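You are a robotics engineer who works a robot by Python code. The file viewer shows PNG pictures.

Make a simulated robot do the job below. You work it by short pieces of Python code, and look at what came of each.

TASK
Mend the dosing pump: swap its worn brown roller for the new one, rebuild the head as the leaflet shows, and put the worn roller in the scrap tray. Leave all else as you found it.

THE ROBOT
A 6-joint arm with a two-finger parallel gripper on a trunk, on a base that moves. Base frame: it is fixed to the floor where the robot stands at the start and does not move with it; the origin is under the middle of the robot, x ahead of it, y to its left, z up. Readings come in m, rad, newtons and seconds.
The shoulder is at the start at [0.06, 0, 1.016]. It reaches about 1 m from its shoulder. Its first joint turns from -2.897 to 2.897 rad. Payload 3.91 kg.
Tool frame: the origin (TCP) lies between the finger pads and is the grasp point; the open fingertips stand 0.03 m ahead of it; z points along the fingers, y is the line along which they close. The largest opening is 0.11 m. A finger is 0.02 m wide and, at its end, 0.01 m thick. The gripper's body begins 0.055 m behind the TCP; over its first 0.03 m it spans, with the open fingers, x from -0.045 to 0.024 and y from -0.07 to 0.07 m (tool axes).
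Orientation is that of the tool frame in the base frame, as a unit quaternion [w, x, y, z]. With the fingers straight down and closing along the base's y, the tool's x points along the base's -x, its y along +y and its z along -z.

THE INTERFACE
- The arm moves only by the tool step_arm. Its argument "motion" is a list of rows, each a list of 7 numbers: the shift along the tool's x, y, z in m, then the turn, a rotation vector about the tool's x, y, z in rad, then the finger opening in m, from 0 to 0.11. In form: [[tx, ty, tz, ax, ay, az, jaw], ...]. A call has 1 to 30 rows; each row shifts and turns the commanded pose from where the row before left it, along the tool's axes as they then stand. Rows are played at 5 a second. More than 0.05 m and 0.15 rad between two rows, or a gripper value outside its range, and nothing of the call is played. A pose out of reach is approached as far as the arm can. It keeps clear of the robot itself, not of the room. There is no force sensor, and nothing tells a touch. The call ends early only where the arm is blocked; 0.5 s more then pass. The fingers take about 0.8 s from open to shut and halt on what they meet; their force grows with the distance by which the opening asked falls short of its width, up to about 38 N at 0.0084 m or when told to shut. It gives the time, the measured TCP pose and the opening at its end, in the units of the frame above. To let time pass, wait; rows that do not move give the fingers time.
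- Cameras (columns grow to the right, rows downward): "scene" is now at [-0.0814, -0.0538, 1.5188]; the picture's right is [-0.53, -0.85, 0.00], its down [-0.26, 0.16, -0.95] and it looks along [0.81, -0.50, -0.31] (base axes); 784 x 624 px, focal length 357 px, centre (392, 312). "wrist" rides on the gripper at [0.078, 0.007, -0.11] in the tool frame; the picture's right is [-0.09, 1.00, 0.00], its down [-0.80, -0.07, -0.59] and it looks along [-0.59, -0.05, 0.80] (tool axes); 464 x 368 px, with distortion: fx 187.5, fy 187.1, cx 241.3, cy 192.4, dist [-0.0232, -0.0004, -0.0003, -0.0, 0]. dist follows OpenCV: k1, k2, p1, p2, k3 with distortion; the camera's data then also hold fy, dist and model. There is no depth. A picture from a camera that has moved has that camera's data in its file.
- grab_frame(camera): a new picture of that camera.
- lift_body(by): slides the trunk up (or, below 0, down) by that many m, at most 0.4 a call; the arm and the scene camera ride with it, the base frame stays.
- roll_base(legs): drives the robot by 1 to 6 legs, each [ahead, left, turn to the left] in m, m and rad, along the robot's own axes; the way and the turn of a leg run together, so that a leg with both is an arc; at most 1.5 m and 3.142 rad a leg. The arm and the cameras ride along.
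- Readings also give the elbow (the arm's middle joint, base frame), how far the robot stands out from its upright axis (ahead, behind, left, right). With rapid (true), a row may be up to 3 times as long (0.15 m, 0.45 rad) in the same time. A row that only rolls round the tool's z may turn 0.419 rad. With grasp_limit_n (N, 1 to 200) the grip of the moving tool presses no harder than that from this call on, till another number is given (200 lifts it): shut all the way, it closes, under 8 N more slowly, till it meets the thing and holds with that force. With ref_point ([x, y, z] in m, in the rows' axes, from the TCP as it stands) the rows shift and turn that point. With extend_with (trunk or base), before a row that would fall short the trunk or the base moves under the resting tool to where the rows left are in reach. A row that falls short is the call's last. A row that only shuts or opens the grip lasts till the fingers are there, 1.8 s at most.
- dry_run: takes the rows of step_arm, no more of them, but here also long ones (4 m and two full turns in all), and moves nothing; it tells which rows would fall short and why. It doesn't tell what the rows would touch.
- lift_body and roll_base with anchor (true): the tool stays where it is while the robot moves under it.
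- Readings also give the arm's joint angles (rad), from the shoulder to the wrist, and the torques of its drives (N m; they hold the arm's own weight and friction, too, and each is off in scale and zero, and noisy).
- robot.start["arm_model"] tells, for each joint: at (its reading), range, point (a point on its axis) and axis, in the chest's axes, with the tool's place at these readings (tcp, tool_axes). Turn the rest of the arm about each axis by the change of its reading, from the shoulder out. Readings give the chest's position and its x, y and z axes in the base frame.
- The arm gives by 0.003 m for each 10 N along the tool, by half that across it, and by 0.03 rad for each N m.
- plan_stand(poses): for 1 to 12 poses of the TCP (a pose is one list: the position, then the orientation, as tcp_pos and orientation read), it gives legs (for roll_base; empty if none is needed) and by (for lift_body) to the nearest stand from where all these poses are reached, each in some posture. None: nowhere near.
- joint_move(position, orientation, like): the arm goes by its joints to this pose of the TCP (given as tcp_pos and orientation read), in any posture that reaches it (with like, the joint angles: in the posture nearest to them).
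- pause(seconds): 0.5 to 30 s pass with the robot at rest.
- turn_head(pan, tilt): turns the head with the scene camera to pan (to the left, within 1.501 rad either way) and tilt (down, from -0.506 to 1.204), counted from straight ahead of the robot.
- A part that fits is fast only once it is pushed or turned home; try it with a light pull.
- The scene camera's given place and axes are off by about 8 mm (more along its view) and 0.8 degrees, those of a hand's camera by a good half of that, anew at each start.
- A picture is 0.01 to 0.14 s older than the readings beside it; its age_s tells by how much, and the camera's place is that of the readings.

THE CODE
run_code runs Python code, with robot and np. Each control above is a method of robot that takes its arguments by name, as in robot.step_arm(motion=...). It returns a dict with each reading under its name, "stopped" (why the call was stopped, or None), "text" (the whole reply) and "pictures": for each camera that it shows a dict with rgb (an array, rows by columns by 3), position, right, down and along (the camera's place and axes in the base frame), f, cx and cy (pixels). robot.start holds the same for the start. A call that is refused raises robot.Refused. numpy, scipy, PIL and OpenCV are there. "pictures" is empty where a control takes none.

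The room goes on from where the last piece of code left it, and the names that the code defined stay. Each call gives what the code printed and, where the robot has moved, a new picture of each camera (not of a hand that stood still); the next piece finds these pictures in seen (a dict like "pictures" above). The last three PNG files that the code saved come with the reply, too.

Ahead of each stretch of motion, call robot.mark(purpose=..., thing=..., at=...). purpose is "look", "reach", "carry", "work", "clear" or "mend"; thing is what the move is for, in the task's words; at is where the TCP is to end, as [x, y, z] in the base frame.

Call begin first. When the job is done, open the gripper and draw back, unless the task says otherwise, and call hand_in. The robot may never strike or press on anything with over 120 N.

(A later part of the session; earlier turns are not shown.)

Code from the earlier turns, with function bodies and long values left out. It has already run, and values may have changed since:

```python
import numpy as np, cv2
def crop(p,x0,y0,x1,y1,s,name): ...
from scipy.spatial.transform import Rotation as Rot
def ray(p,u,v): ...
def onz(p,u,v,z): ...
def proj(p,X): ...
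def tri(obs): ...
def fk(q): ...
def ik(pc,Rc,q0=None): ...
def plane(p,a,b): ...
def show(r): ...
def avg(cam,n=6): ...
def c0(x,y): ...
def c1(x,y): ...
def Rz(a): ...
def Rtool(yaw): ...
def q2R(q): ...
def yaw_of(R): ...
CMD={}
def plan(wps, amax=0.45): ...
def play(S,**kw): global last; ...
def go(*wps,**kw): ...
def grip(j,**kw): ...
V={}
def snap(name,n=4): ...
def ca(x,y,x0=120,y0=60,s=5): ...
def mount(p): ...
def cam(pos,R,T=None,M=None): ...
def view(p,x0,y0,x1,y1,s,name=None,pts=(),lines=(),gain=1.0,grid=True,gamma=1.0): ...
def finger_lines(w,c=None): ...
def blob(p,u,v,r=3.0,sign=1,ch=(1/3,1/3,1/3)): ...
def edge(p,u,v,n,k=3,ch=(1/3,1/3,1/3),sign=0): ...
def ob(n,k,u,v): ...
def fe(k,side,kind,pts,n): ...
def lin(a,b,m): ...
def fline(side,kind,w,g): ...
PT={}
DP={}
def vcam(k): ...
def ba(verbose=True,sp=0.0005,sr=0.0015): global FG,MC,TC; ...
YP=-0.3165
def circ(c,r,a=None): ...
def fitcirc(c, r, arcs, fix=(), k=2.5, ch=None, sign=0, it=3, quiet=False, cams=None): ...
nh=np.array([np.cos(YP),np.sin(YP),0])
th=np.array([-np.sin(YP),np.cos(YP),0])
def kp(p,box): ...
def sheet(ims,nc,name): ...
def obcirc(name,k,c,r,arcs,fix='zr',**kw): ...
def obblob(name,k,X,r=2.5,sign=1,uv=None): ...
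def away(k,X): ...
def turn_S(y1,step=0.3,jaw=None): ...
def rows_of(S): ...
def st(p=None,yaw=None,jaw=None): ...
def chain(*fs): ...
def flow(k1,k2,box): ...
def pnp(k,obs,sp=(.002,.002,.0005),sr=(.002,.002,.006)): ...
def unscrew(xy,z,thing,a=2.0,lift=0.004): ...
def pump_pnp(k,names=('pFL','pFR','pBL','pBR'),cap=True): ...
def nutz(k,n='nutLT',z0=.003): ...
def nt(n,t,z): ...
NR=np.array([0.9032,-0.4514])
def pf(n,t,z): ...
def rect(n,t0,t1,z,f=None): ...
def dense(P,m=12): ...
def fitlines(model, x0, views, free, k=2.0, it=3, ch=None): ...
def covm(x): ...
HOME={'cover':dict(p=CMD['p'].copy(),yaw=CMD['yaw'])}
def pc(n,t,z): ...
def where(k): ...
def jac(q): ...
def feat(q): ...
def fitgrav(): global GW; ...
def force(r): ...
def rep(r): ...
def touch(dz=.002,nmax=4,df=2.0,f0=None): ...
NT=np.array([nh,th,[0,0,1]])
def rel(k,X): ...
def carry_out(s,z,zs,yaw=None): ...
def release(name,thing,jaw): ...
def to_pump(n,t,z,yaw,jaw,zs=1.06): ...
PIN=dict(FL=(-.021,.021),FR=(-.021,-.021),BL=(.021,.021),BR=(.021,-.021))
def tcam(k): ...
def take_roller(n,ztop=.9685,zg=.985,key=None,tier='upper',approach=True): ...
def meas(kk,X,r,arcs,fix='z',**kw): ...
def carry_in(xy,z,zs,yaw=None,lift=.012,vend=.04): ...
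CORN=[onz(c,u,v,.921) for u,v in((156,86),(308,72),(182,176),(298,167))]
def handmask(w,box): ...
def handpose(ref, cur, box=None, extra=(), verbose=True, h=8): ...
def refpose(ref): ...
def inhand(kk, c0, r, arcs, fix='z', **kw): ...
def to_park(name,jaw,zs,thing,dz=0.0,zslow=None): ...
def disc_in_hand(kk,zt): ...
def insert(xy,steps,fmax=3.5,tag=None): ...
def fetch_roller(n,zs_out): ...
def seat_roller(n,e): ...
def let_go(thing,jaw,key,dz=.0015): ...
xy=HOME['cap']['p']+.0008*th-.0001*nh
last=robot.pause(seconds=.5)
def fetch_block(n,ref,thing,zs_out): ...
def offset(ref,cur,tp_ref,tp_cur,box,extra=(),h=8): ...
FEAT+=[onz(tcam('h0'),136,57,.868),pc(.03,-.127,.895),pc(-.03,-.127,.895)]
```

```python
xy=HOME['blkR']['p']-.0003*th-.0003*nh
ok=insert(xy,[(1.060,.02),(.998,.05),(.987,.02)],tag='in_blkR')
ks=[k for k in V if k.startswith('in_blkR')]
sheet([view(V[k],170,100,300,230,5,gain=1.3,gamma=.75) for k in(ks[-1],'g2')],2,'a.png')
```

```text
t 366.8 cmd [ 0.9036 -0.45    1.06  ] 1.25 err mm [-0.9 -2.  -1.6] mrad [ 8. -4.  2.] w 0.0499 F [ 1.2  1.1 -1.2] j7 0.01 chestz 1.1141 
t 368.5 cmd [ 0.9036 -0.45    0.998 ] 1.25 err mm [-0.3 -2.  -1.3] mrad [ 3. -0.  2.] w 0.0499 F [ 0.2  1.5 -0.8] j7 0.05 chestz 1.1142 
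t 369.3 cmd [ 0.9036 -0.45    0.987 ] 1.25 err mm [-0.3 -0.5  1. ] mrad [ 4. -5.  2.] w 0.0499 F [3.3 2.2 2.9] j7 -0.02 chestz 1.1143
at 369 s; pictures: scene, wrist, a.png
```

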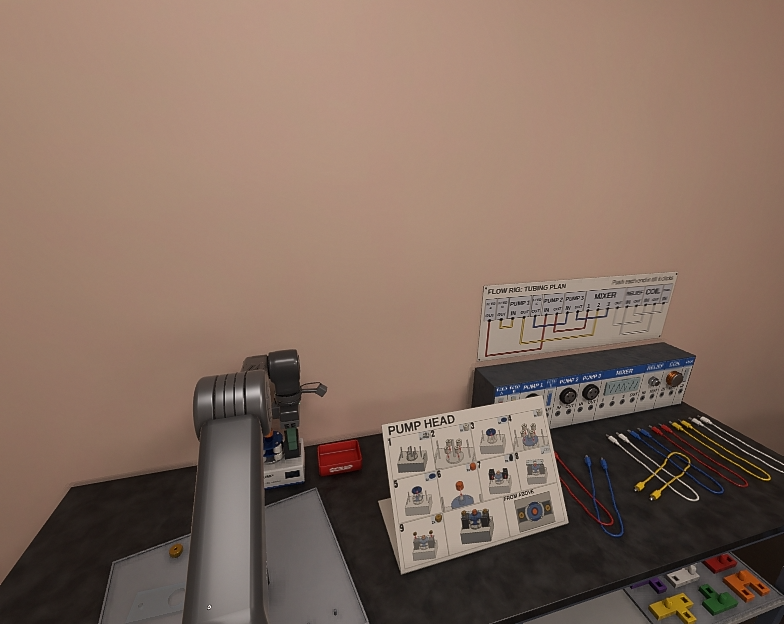

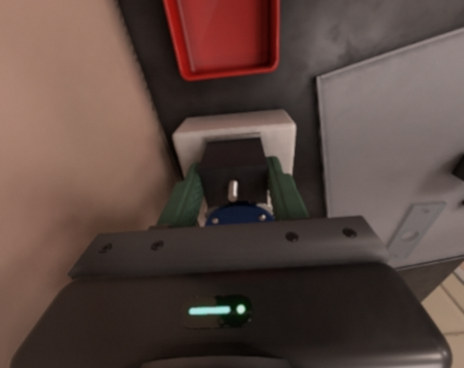

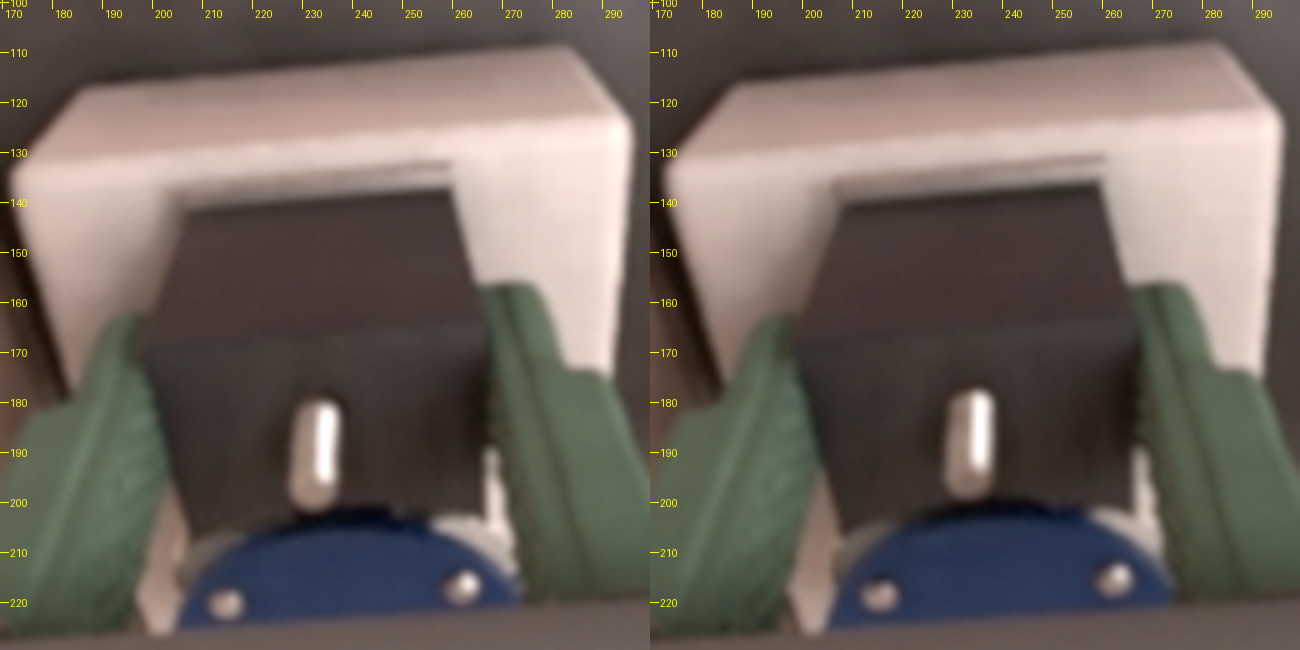

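```python
let_go('right black block',.064,'blkR',dz=.002)
FEAT+=[pc(*PIN[n],.9755) for n in PIN]
e=fetch_block('blkL','f4','left black block',1.058)
```

```text
t 370.4 cmd [ 0.9036 -0.45    0.989 ] 1.25 err mm [-2.3 -3.  -1.4] mrad [ 2. -3.  2.] w 0.0641 F [-0.1 -0.1 -0.1] j7 0.08 chestz 1.1142 
t 374.7 cmd [ 0.6085 -0.275   0.9346] 1.25 err mm [-0.4 -2.2 -1.8] mrad [ 2. -3. -0.] w 0.0664 F [ 0.3 -2.6 -2.8] j7 0.14 chestz 1.1139 
shift px [-0.3156 -1.0041]
t 375.9 cmd [ 0.6085 -0.275   0.9346] 1.25 err mm [-0.  -1.6 -1.2] mrad [ 4. -2.  2.] w 0.0501 F [ 1.3 -1.3 -1.3] j7 0.0 chestz 1.1139 
t 379.4 cmd [ 0.9429 -0.3326  1.075 ] 1.25 err mm [-0.7 -2.4 -1.3] mrad [ 3. -0.  2.] w 0.0501 F [ 0.2  0.2 -1.1] j7 0.11 chestz 1.1155 
hole [-0.0017  0.0001  0.0115] [-0.0016  0.0002  0.0115]
lower corner [ 0.0695 -0.0938]
lower corner [-0.1258 -0.0805]
features 4 res px [0.2  0.2  0.22 0.19] d [-1.  -0.2  1.5 -1.2  0.9 -0.6]
offset n,t,z mm [-0.9 -0.5 -1.1] turn mrad [ 0.2 -0.7 -0.6]
at 379 s; pictures: scene, wrist, a.png
```

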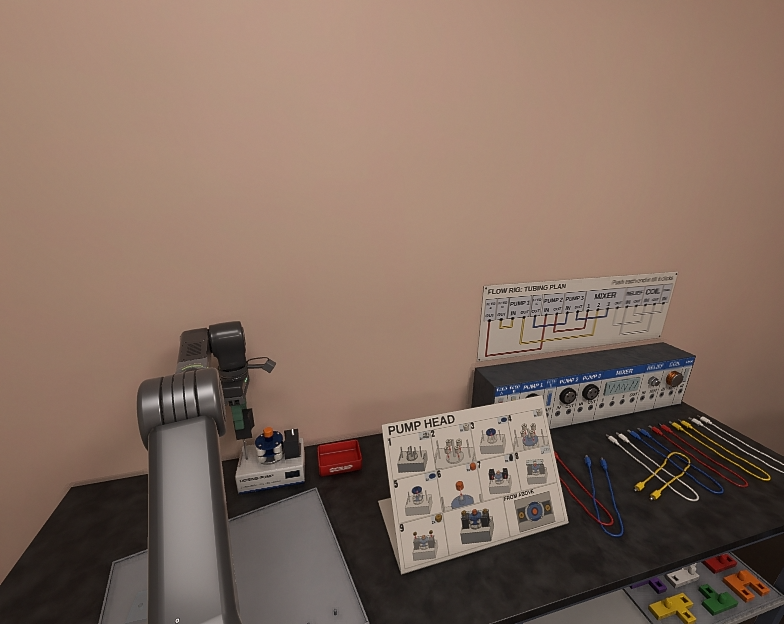

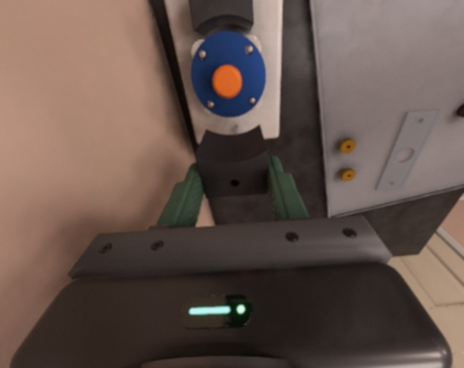

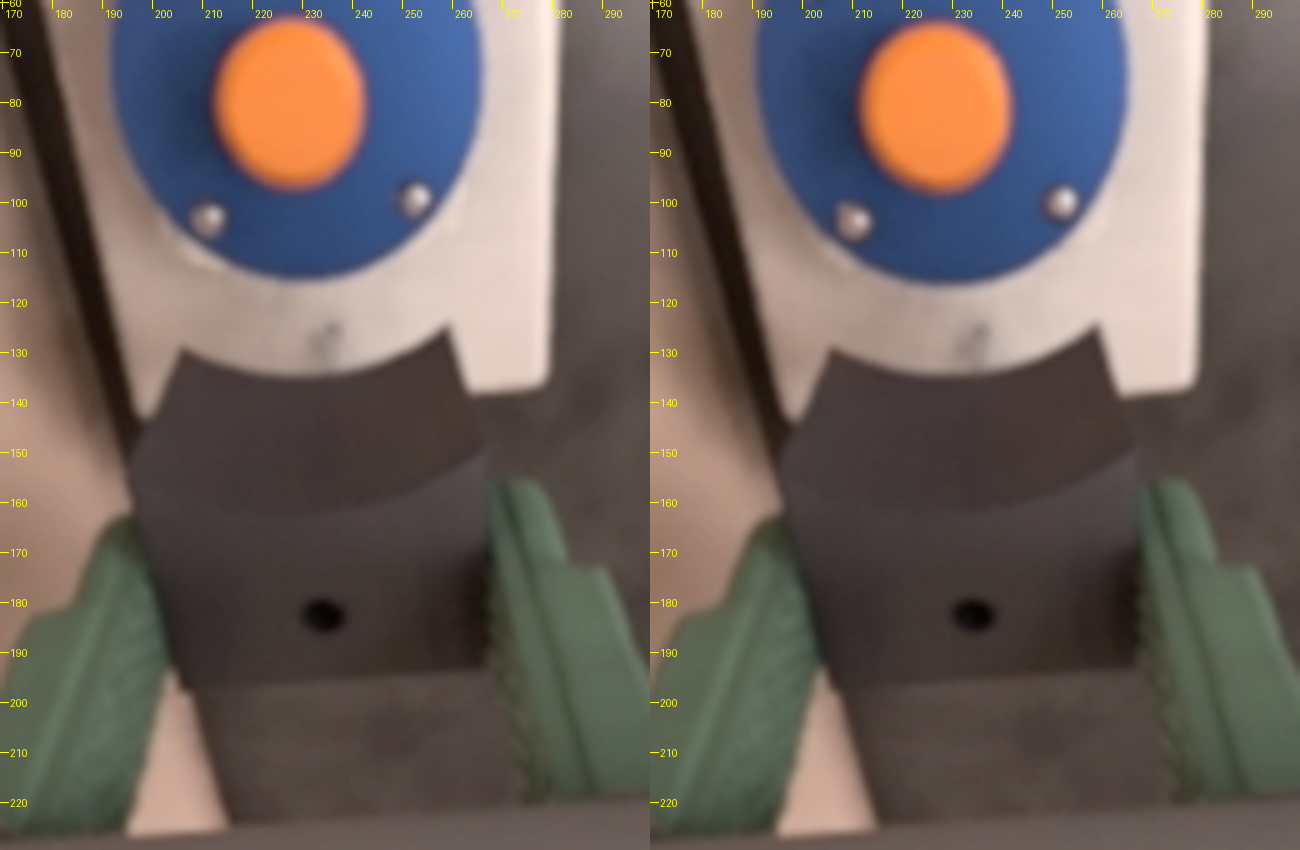

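```python
xy=HOME['blkL']['p']+.0004*th+.0006*nh
ok=insert(xy,[(1.060,.02),(.998,.05),(.9875,.02)],tag='in_blkL')
ks=[k for k in V if k.startswith('in_blkL')]
sheet([view(V[k],170,100,300,230,5,gain=1.3,gamma=.75) for k in(ks[-1],'f2')],2,'a.png')
```

```text
t 380.5 cmd [ 0.9436 -0.3324  1.06  ] 1.25 err mm [-0.6 -1.3 -2.4] mrad [ 3. -0.  2.] w 0.0501 F [-0.3  0.1 -1.2] j7 0.1 chestz 1.1155 
t 382.2 cmd [ 0.9436 -0.3324  0.998 ] 1.25 err mm [-1.  -2.  -1.3] mrad [ 3. -0.  2.] w 0.0501 F [ 1.2 -0.4 -0.4] j7 0.11 chestz 1.1155 
t 383.0 cmd [ 0.9436 -0.3324  0.9875] 1.25 err mm [-1.2 -1.3  3.6] mrad [ 2. -3.  2.] w 0.0501 F [ 0.7 -1.2  5. ] j7 0.1 chestz 1.1156
at 383 s; pictures: scene, wrist, a.png
```

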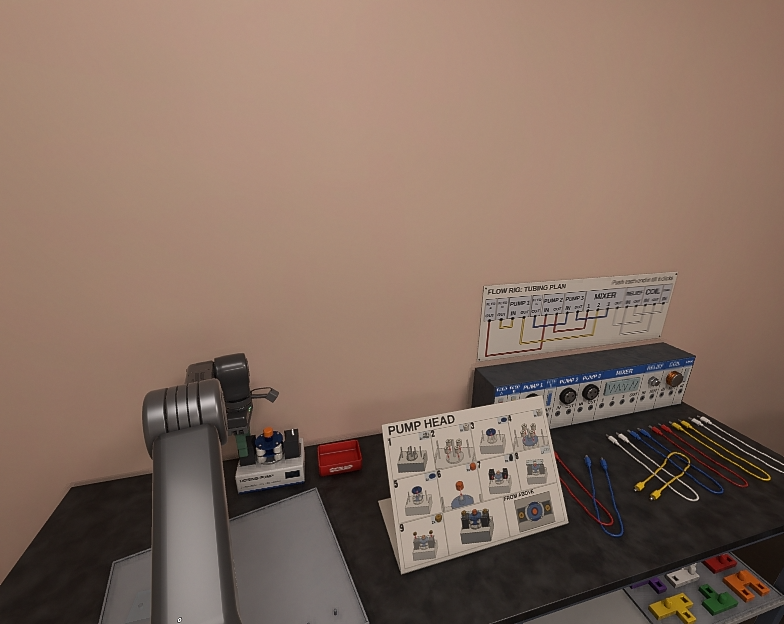

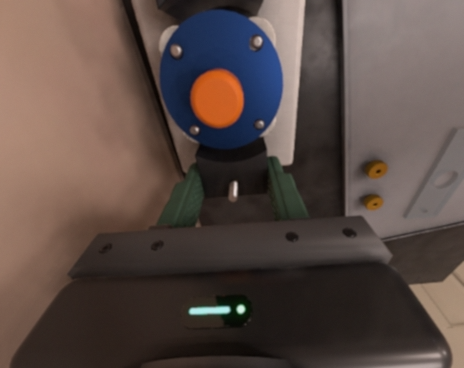

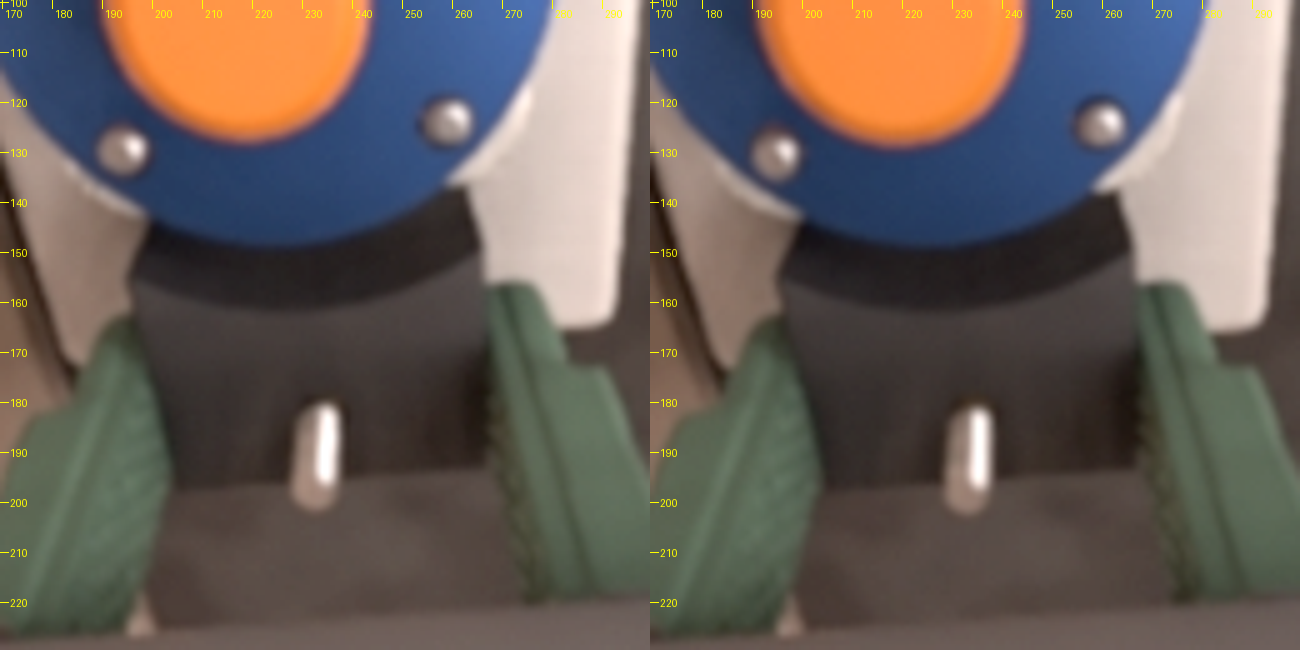

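```python
let_go('left black block',.064,'blkL',dz=.003)
to_park('cover',.068,1.058,'clear cover',dz=.0018);snap('re_cover')
print(flow('park_cover','re_cover',(213,76,234,97)),flow('park_cover','re_cover',(212,148,258,192)))
sheet([view(V[k],160,40,310,230,4,gain=1.3) for k in('e4','park_cover','re_cover')],3,'a.png')
```

```text
t 384.1 cmd [ 0.9436 -0.3324  0.9905] 1.25 err mm [-1.7 -1.2  0.2] mrad [4. 1. 2.] w 0.064 F [-0.1  0.2  0.5] j7 -0.04 chestz 1.1155 
t 388.9 cmd [ 0.6869 -0.1481  0.897 ] 1.25 err mm [-1.3 -2.  -1. ] mrad [ 1. -2.  2.] w 0.0682 F [ 0.2 -0.6  2.6] j7 0.04 chestz 1.1151 
[-1.5866  2.0127] [-1.3352  1.117 ]
at 389 s; pictures: scene, wrist, a.png
```

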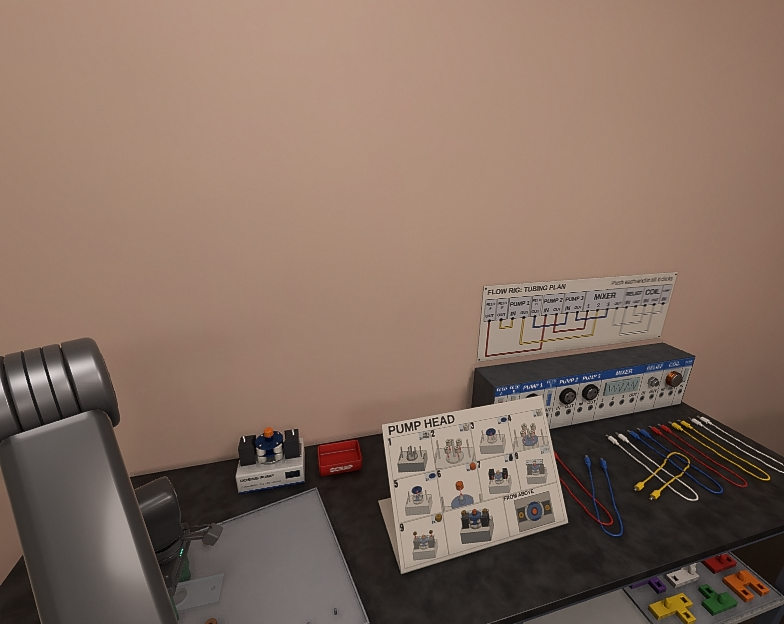

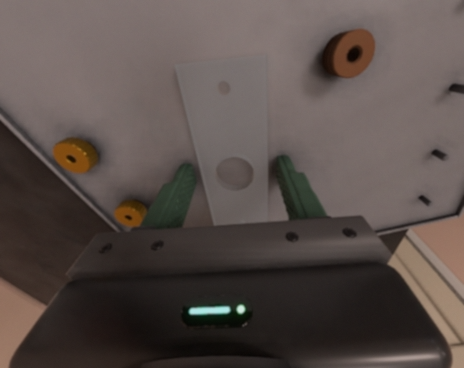

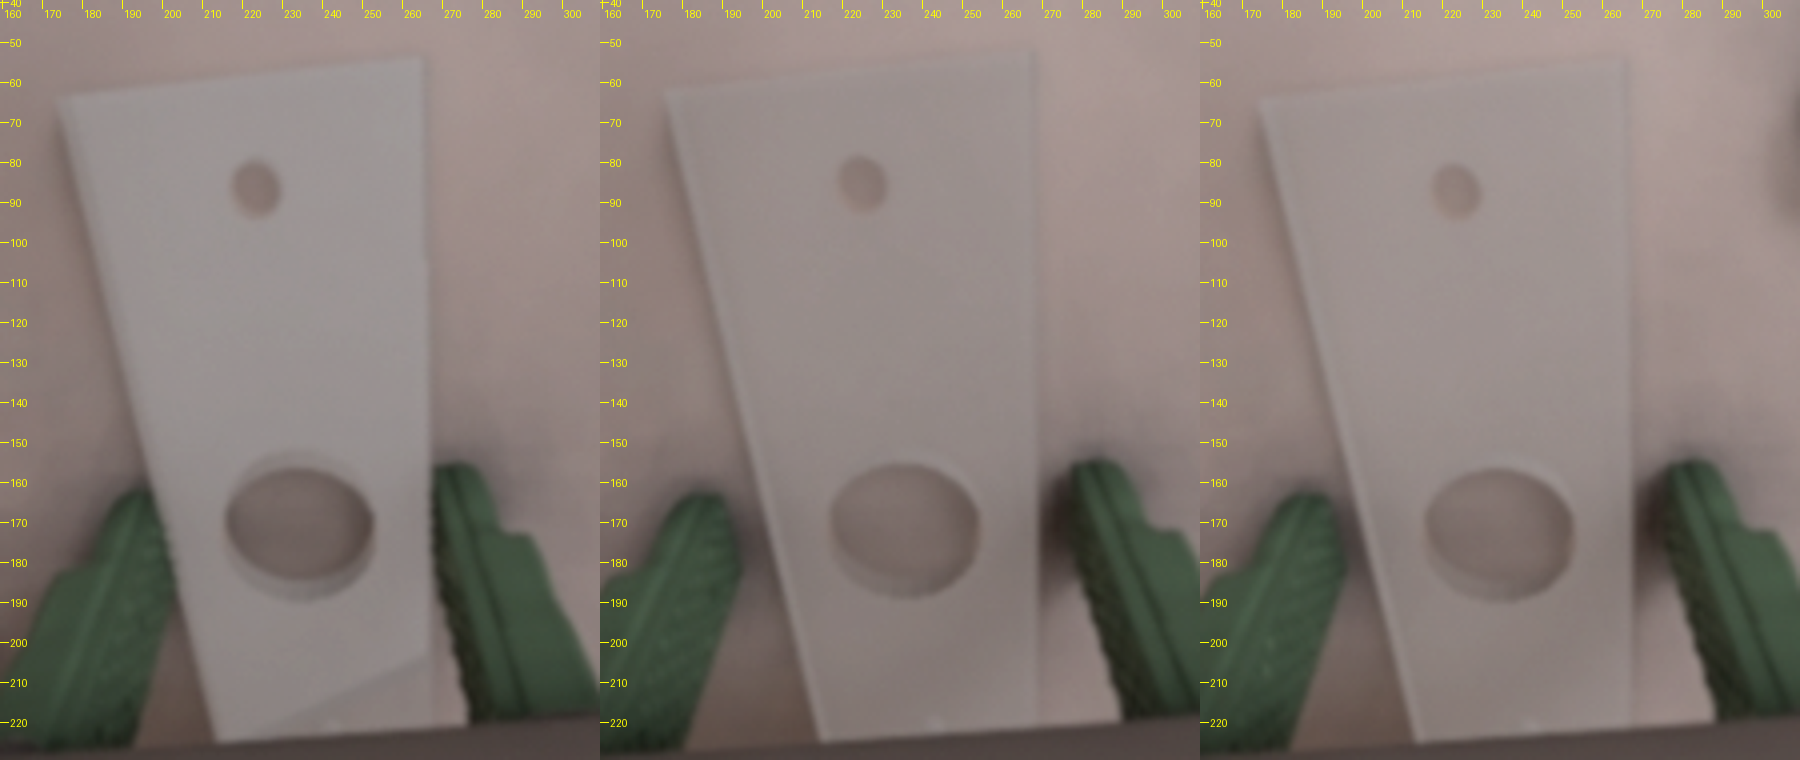

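```python
grip(0.0,grasp_limit_n=25);snap('held_cover');assert .050<last['width']<.057
print(flow('e4','held_cover',(213,76,234,97)),flow('e4','held_cover',(212,148,258,192)))
robot.mark(purpose='carry',thing='clear cover',at=HOME['cover']['p'].tolist())
carry_in(HOME['cover']['p'],1.042,1.062);snap('over_cover')
FEAT_all=FEAT;FEAT=CORN+[onz(tcam('h0'),136,57,.868),pc(0,-.0625,.996),pc(0,.0625,.99)]+[pc(*PIN[n],.9755) for n in('FR','BR')]
e=offset('e3','over_cover',np.array([0,0,.03]),np.array([0,0,.03]),(210,70,240,100),h=6)
print('cover corners',flow('e3','over_cover',(260,48,274,62)),'big hole',flow('e3','over_cover',(212,160,222,182)))
sheet([view(V[k],160,40,310,230,5.5,gain=1.3) for k in('e3','over_cover')],2,'a.png')
```

```text
t 390.3 cmd [ 0.6869 -0.1481  0.897 ] 1.25 err mm [-1.  -2.2 -0.8] mrad [0. 0. 2.] w 0.0533 F [ 0.9 -0.6  2.1] j7 0.21 chestz 1.115 
[0.3371 0.9999] [0.0549 0.7572]
t 394.9 cmd [ 0.9238 -0.3911  1.042 ] 1.25 err mm [-2.3 -0.3 -2. ] mrad [2. 1. 2.] w 0.0533 F [-0.   0.7 -0.1] j7 0.02 chestz 1.1148 
features 5 res px [0.14 0.07 0.1  0.02 0.06] d [-1.1  0.9  0.4  1.4 -1.7 -1.9]
offset n,t,z mm [-1.4  0.4 -0.5] turn mrad [-3.   2.3  0.9]
cover corners [0.1763 0.9191] big hole [-0.4219  0.5173]
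at 395 s; pictures: scene, wrist, a.png
```

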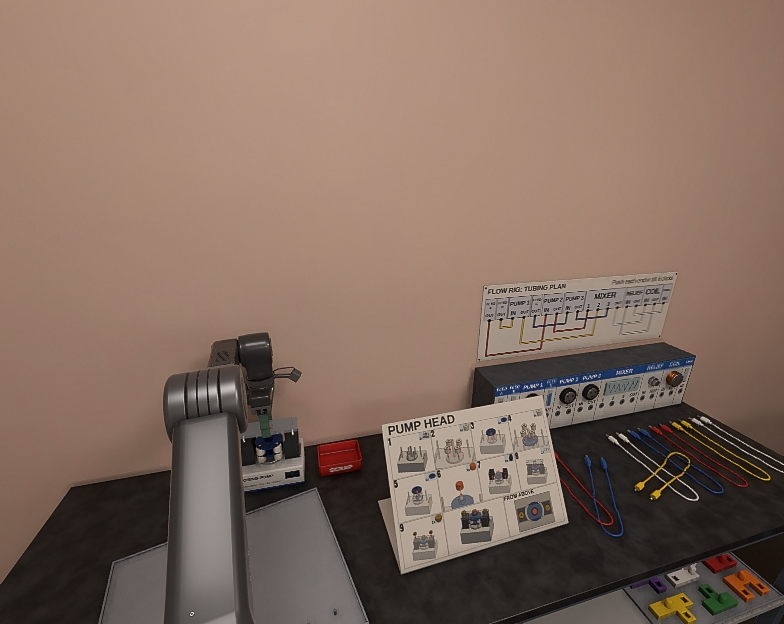

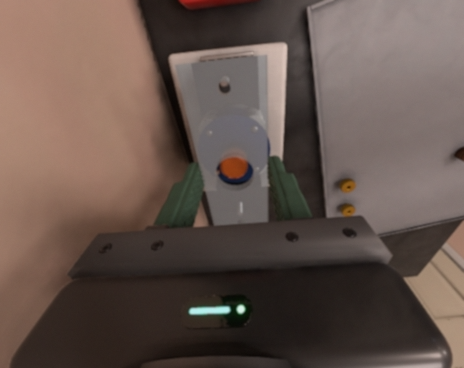

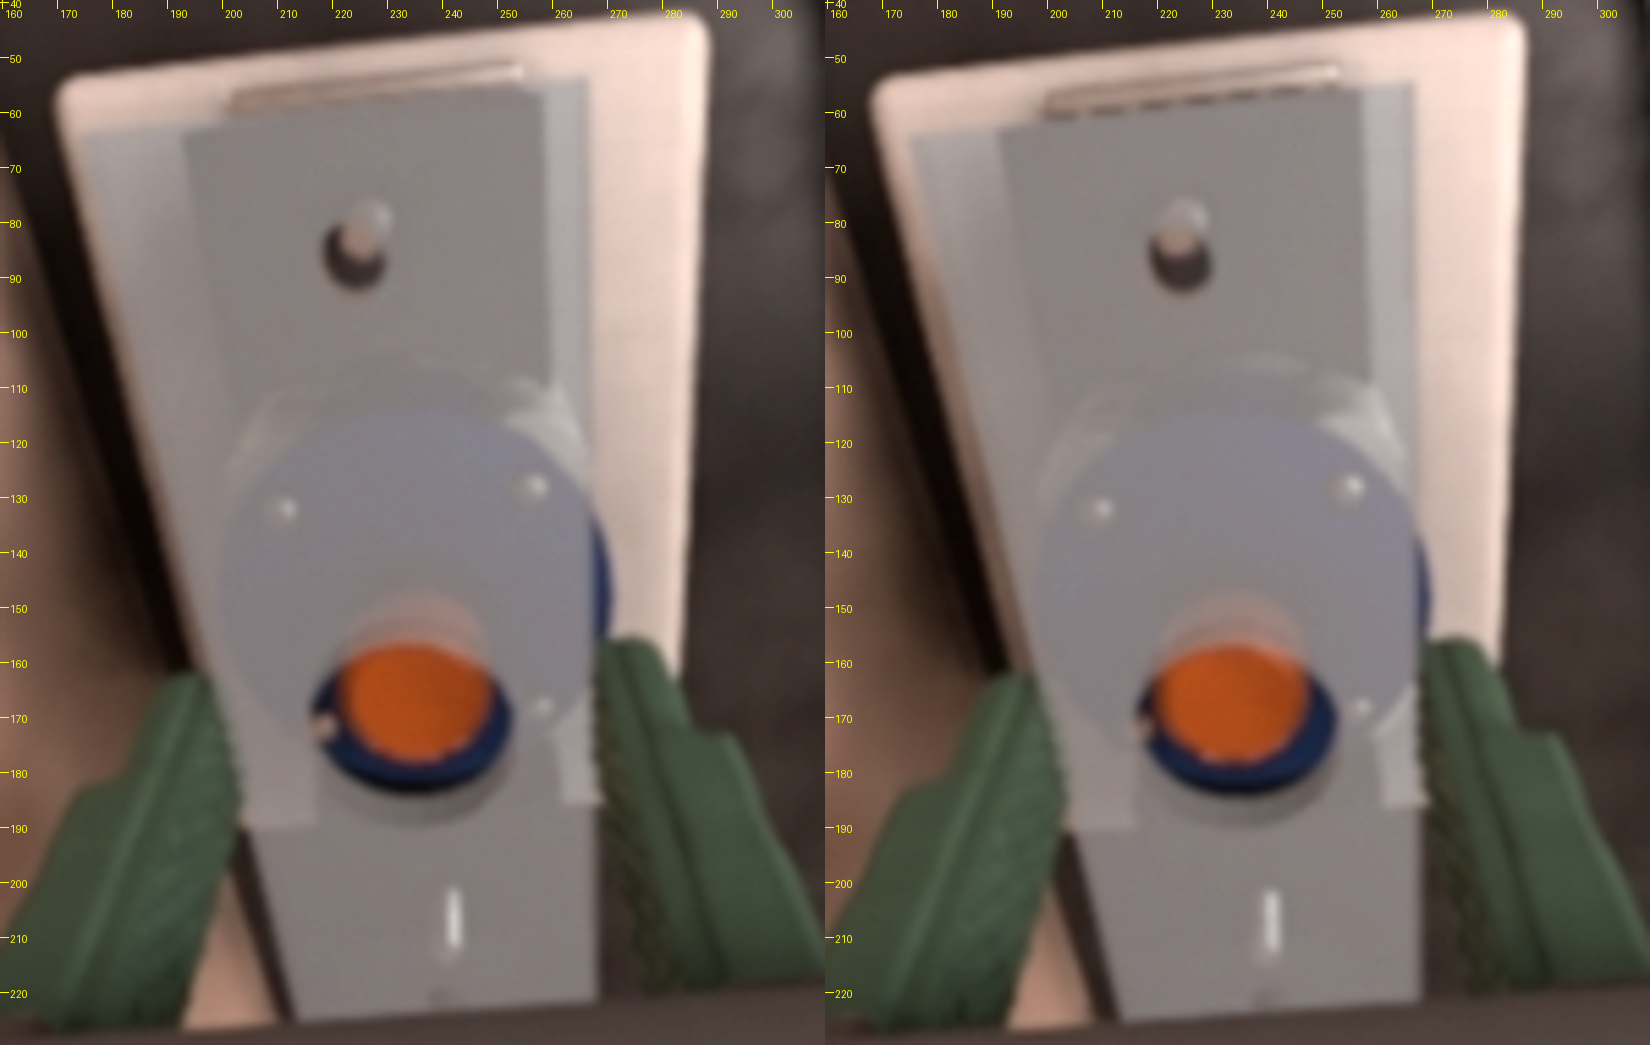

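```python
xy=HOME['cover']['p']+.0006*nh-.0004*th
ok=insert(xy,[(1.021,.018),(1.007,.02)],tag='in_cover')
ks=[k for k in V if k.startswith('in_cover')]
sheet([view(V[k],160,40,310,230,4,gain=1.3) for k in(ks[0],ks[-1],'e2')],3,'a.png')
```

```text
t 396.6 cmd [ 0.9242 -0.3917  1.021 ] 1.25 err mm [-0.8 -0.9 -3.2] mrad [2. 1. 2.] w 0.0533 F [-0.2  0.5 -0.5] j7 0.07 chestz 1.1148 
t 397.6 cmd [ 0.9242 -0.3917  1.007 ] 1.25 err mm [-0.5 -1.   1.6] mrad [0. 0. 2.] w 0.0533 F [0.3 2.7 5.4] j7 -0.1 chestz 1.1149
at 398 s; pictures: scene, wrist, a.png
```

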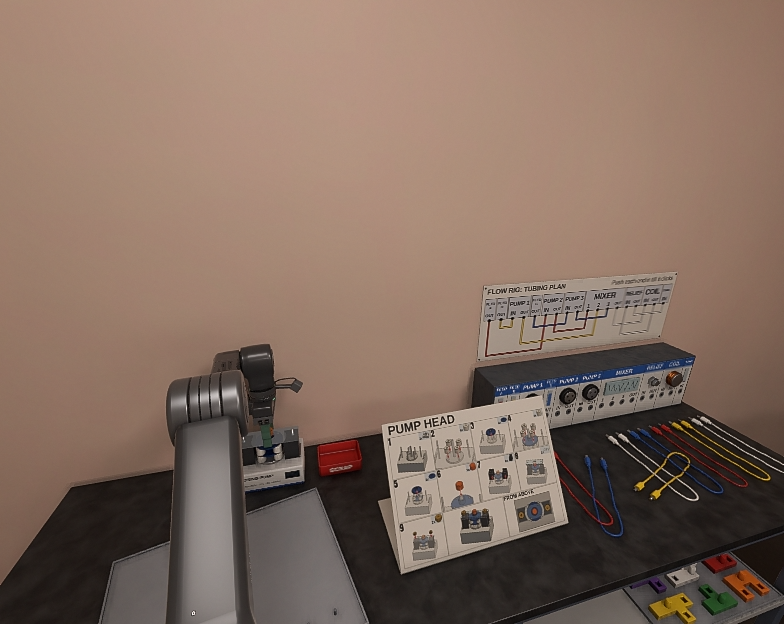

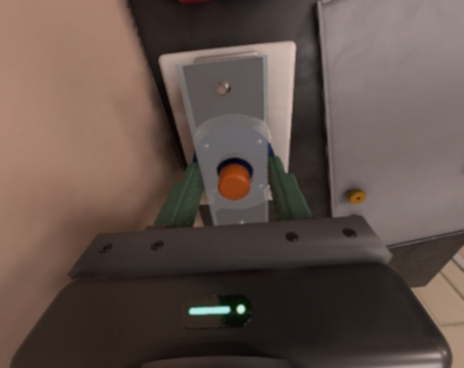

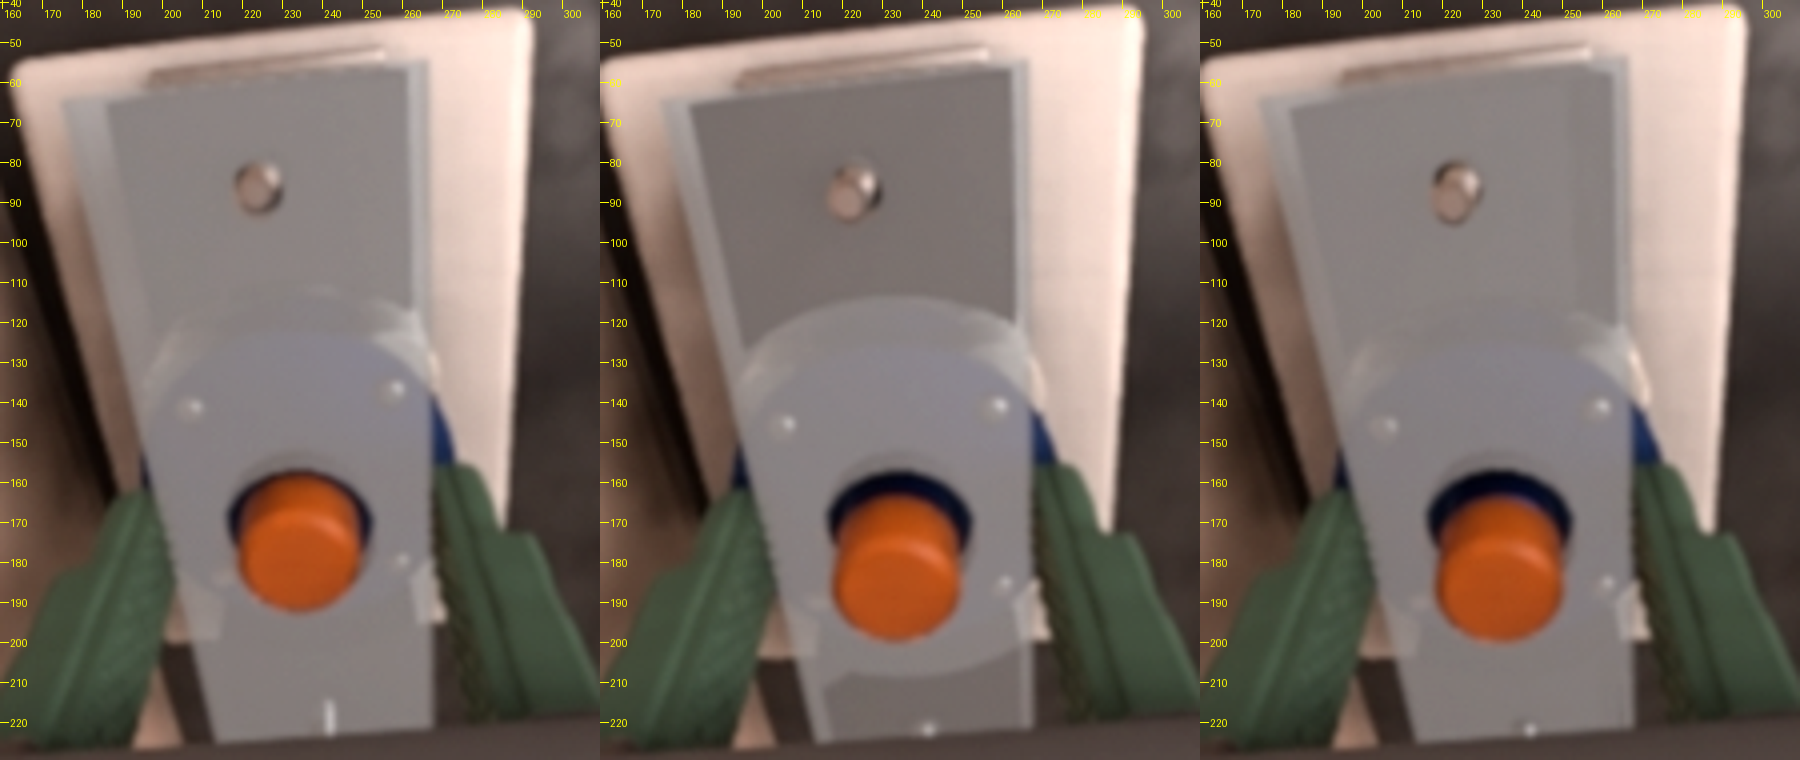

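```python
let_go('clear cover',.066,'cover',dz=.003)
FEAT=FEAT_all
to_park('nutR',.04,1.06,'right brass nut',dz=.0012);snap('re_nutR')
f=flow('park_nutR','re_nutR',(222,160,248,190));print(f);assert np.abs(f).max()<3.5
grip(0.0,grasp_limit_n=30);snap('held_nutR');assert .022<last['width']<.027
robot.mark(purpose='carry',thing='right brass nut',at=[*NR,1.022])
carry_in(NR,1.042,1.062,yaw=YP+2.0);snap('over_nutR')
def nut_in_hand(kk):
    a=inhand(kk,[0,0,.0175],.0122,[(-50,50)],fix='zr')[0];b=inhand(kk,[0,0,.019],.003,[(0,359)],fix='z',k=2.5)[0];print(kk,a,b);return a
for k in('d3','d4','held_nutR'): nut_in_hand(k)
a=nut_in_hand('d4');b=nut_in_hand('over_nutR')
e=offset('d4','over_nutR',a+[0,0,.018],b+[0,0,.018],(216,152,252,194),h=7)
sheet([view(V[k],160,80,310,230,5,gain=1.4) for k in('d4','over_nutR')],2,'a.png')
```

```text
t 398.7 cmd [ 0.9242 -0.3917  1.01  ] 1.25 err mm [-0.7 -1.  -1.7] mrad [2. 1. 2.] w 0.0661 F [ 0.4  0.5 -0.1] j7 0.03 chestz 1.1148 
t 403.2 cmd [ 0.7869 -0.2124  0.9002] 1.254 err mm [-1.2 -1.7 -3. ] mrad [-3. -2.  1.] w 0.0399 F [ 0.2 -0.2 -0.5] j7 0.01 chestz 1.1145 
[-0.9538  0.7384]
t 404.4 cmd [ 0.7869 -0.2124  0.9002] 1.254 err mm [-2.1 -2.8 -1.7] mrad [ 1. -2.  1.] w 0.0233 F [ 0.  -0.7  1.3] j7 0.03 chestz 1.1145 
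t 408.5 cmd [ 0.9032 -0.4514  1.042 ] 1.683 err mm [-0.6 -1.8 -1.3] mrad [-1. -4.  3.] w 0.0233 F [ 0.8  0.3 -0.1] j7 0.03 chestz 1.1151 
d3 [0.001  0.0001 0.0175] [-0.0007  0.0002  0.019 ]
d4 [0.0001 0.     0.0175] [-0.0015  0.0001  0.019 ]
held_nutR [-0.0016 -0.0005  0.0175] [-0.0027 -0.      0.019 ]
d4 [0.0001 0.     0.0175] [-0.0015  0.0001  0.019 ]
over_nutR [-0.0012 -0.0001  0.0175] [-0.0026 -0.0001  0.019 ]
features 6 res px [0.14 0.2  0.16 0.23 0.36 0.05] d [-0.4 -1.2  0.   1.4  4.5 -0.4]
offset n,t,z mm [-0.6 -0.2 12.6] turn mrad [-7.1  3.4 -7.6]
at 409 s; pictures: scene, wrist, a.png
```

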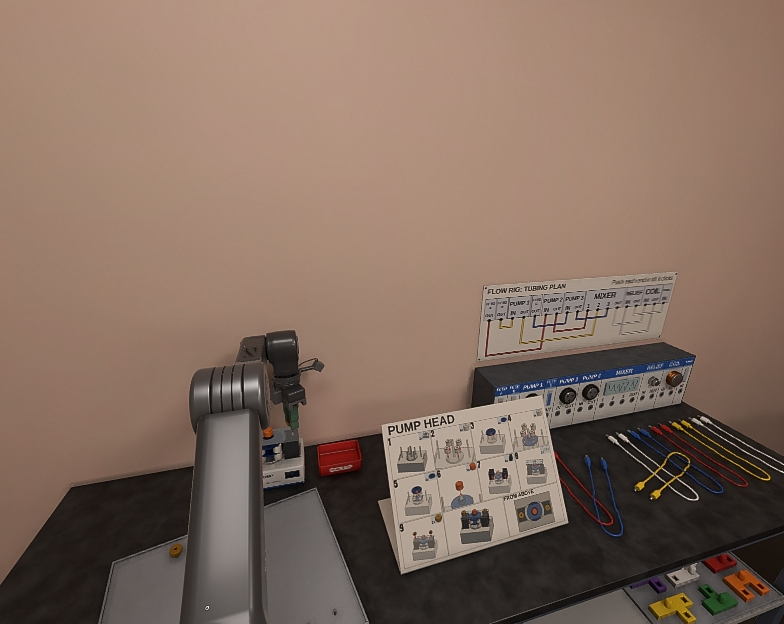

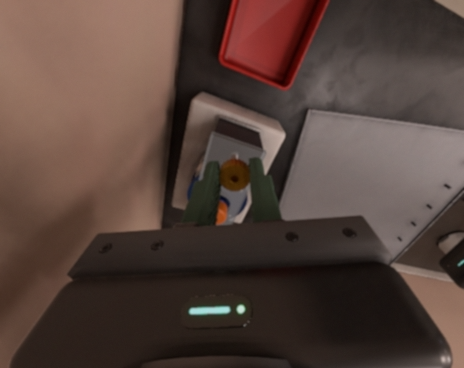

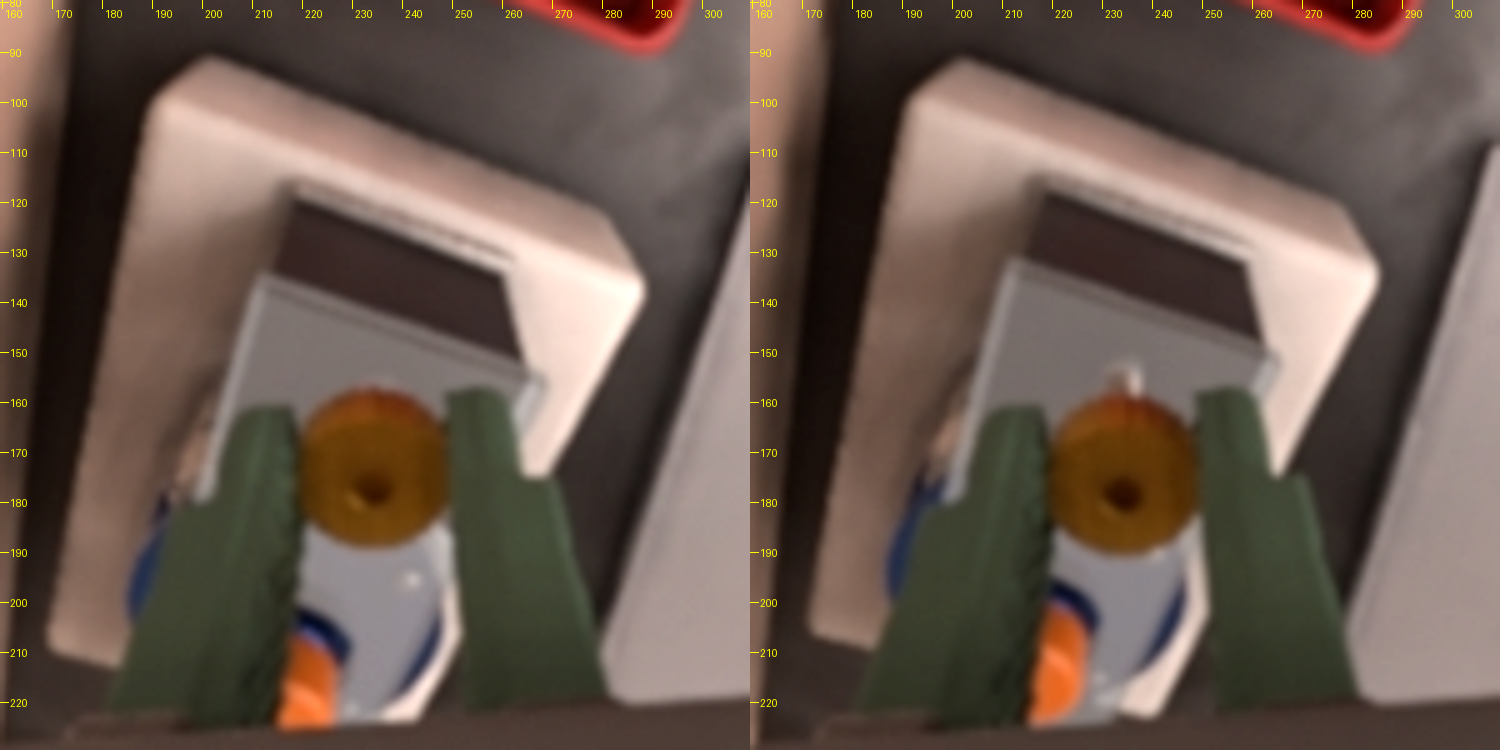

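```python
xy=np.r_[NR,0]+.0004*nh+.0003*th
ok=insert(xy,[(1.028,.018),(1.0195,.015)],tag='in_nutR')
ks=[k for k in V if k.startswith('in_nutR')]
for k in ks: nut_in_hand(k)
sheet([view(V[k],160,80,310,230,4,gain=1.4) for k in(ks[0],ks[-1],'d3')],3,'a.png')
```

```text
t 410.0 cmd [ 0.9037 -0.4512  1.028 ] 1.683 err mm [-1.6 -1.5 -2.3] mrad [ 0. -3.  3.] w 0.0233 F [1.3 0.5 0.3] j7 -0.03 chestz 1.1151 
t 411.1 cmd [ 0.9037 -0.4512  1.0195] 1.683 err mm [-1.6 -1.3  2.8] mrad [ 2. -4.  3.] w 0.0233 F [1.1 0.5 5.7] j7 0.03 chestz 1.1152 
in_nutR_0 [-0.0013 -0.0001  0.0175] [-0.0029 -0.      0.019 ]
in_nutR_1 [-0.0013 -0.      0.0175] [-0.0026  0.      0.019 ]
at 411 s; pictures: scene, wrist, a.png
```

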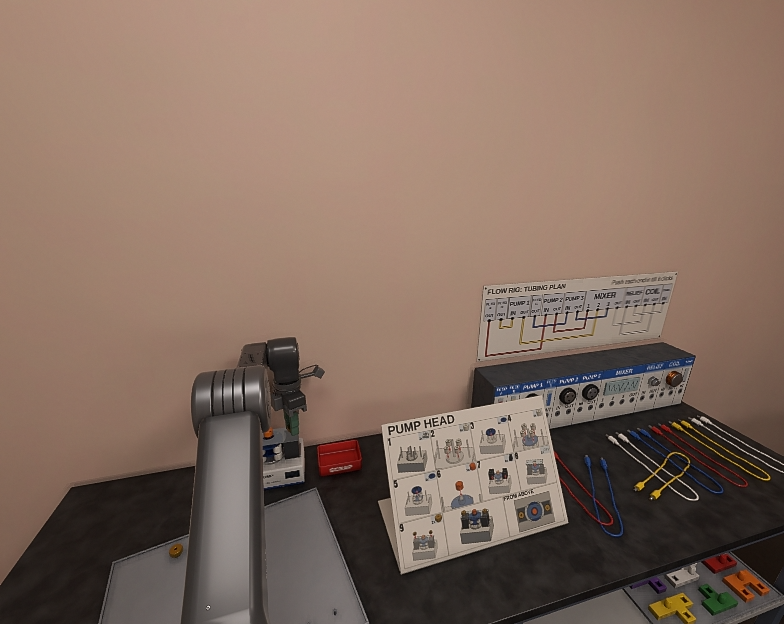

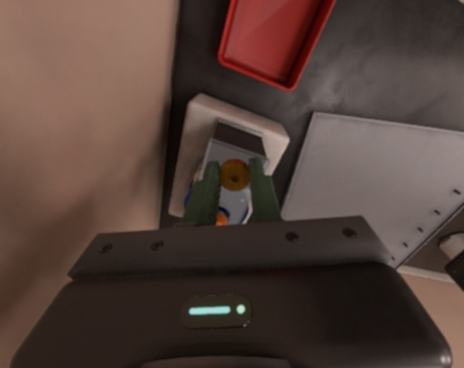

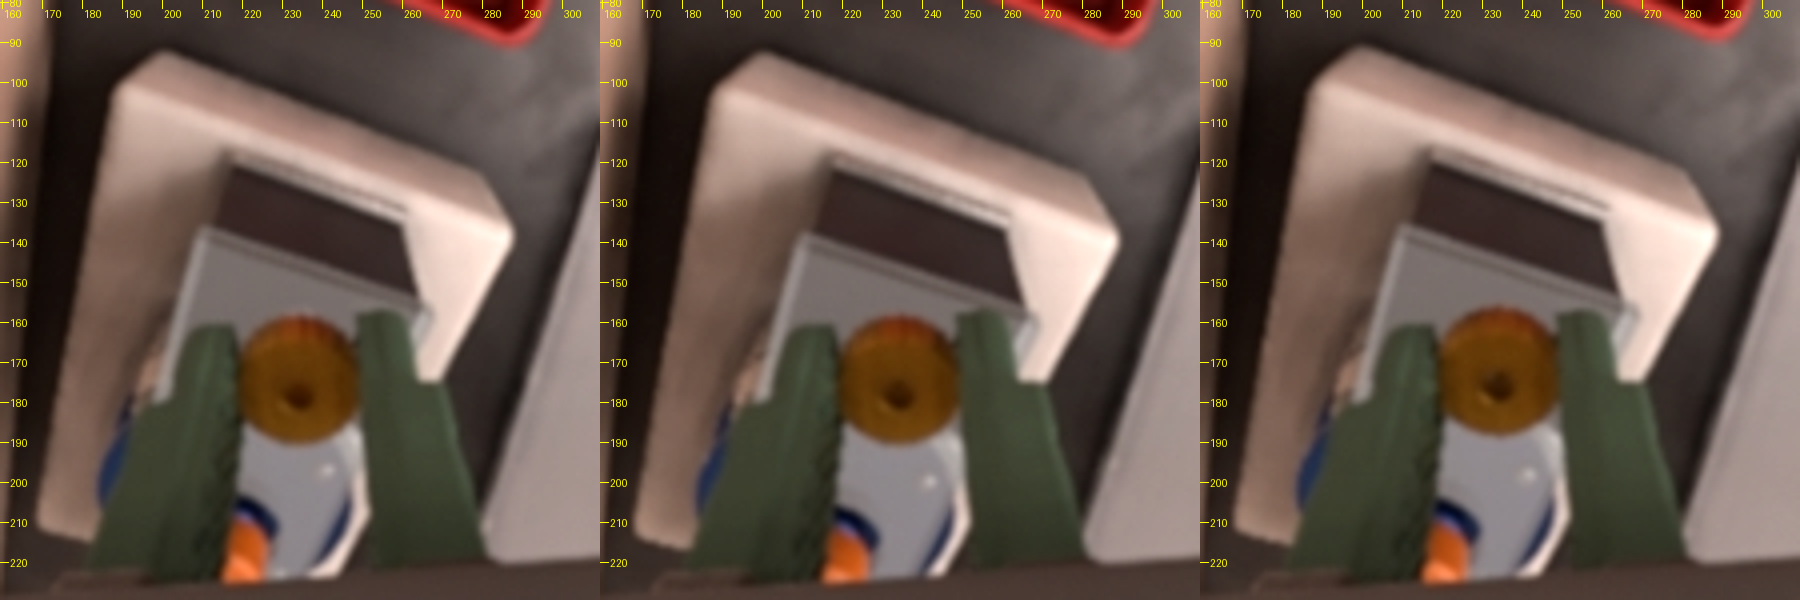

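```python
AR=np.array([0.9036,-0.4504])
def first_stroke(A,ecc,z,y1):
    y0=CMD['yaw'];n=int(np.ceil(abs(y1-y0)/.145))+1;w=np.ones(n);w[0]=w[-1]=.5;ys=y0+(y1-y0)*np.cumsum(w)/w.sum()
    return play(np.array([[A[0]-ecc*np.cos(y),A[1]-ecc*np.sin(y),z,y,0.0] for y in ys]))
def regrip(A,z,f=30):
    play(chain(lambda:st([*CMD['p'][:2],z]),lambda:st(jaw=.036),lambda:st([*A,z]),lambda:turn_S(YP+2.0,.4)));grip(0.0,grasp_limit_n=f)
def stroke(A,z,y1,push=.002):
    return play(chain(lambda:st([*A,z-push]),lambda:turn_S(y1,.35)))
robot.mark(purpose='work',thing='right brass nut',at=[*AR,1.019])
first_stroke(AR,.001,1.020,YP-2.0);snap('tR0');TIGHT={'R':4.0}
def nut_height(k,n):
    # nut top against the pump, by the rotor's features
    DP.pop(k,None);obs=[];c=vcam(k);sh=np.array([.0004,.0012,0])
    a=away(k,PT['capT']);x=fitcirc(PT['capT']+sh,.0117,{k:[(a-80,a+80)]},fix='z',quiet=True)
    ax=x[:3]+(PT[n]-PT['capT']);a=away(k,ax)
    y=fitcirc([ax[0],ax[1],1.004],.0123,{k:[(a-50,a+50)]},fix='xyr',quiet=True);print(k,'nut top',round(y[2],4),'cap r',round(x[3],4))
for k in('d0','d1','tR0'): nut_height(k,'nutRT')
sheet([view(V[k],160,60,310,230,4,gain=1.5) for k in('d1','tR0')],3,'a.png')
```

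```text
t 417.3 cmd [ 0.9043 -0.4497  1.02  ] -2.317 err mm [-1.7 -2.5 -0.1] mrad [-1. -3. -4.] w 0.0233 F [-0.8 -2.5  4.2] j7 0.02 chestz 1.115 
d0 nut top 1.0034 cap r 0.0117
d1 nut top 1.0023 cap r 0.0116
tR0 nut top 1.0047 cap r 0.0115
at 417 s; pictures: scene, wrist, a.png
```

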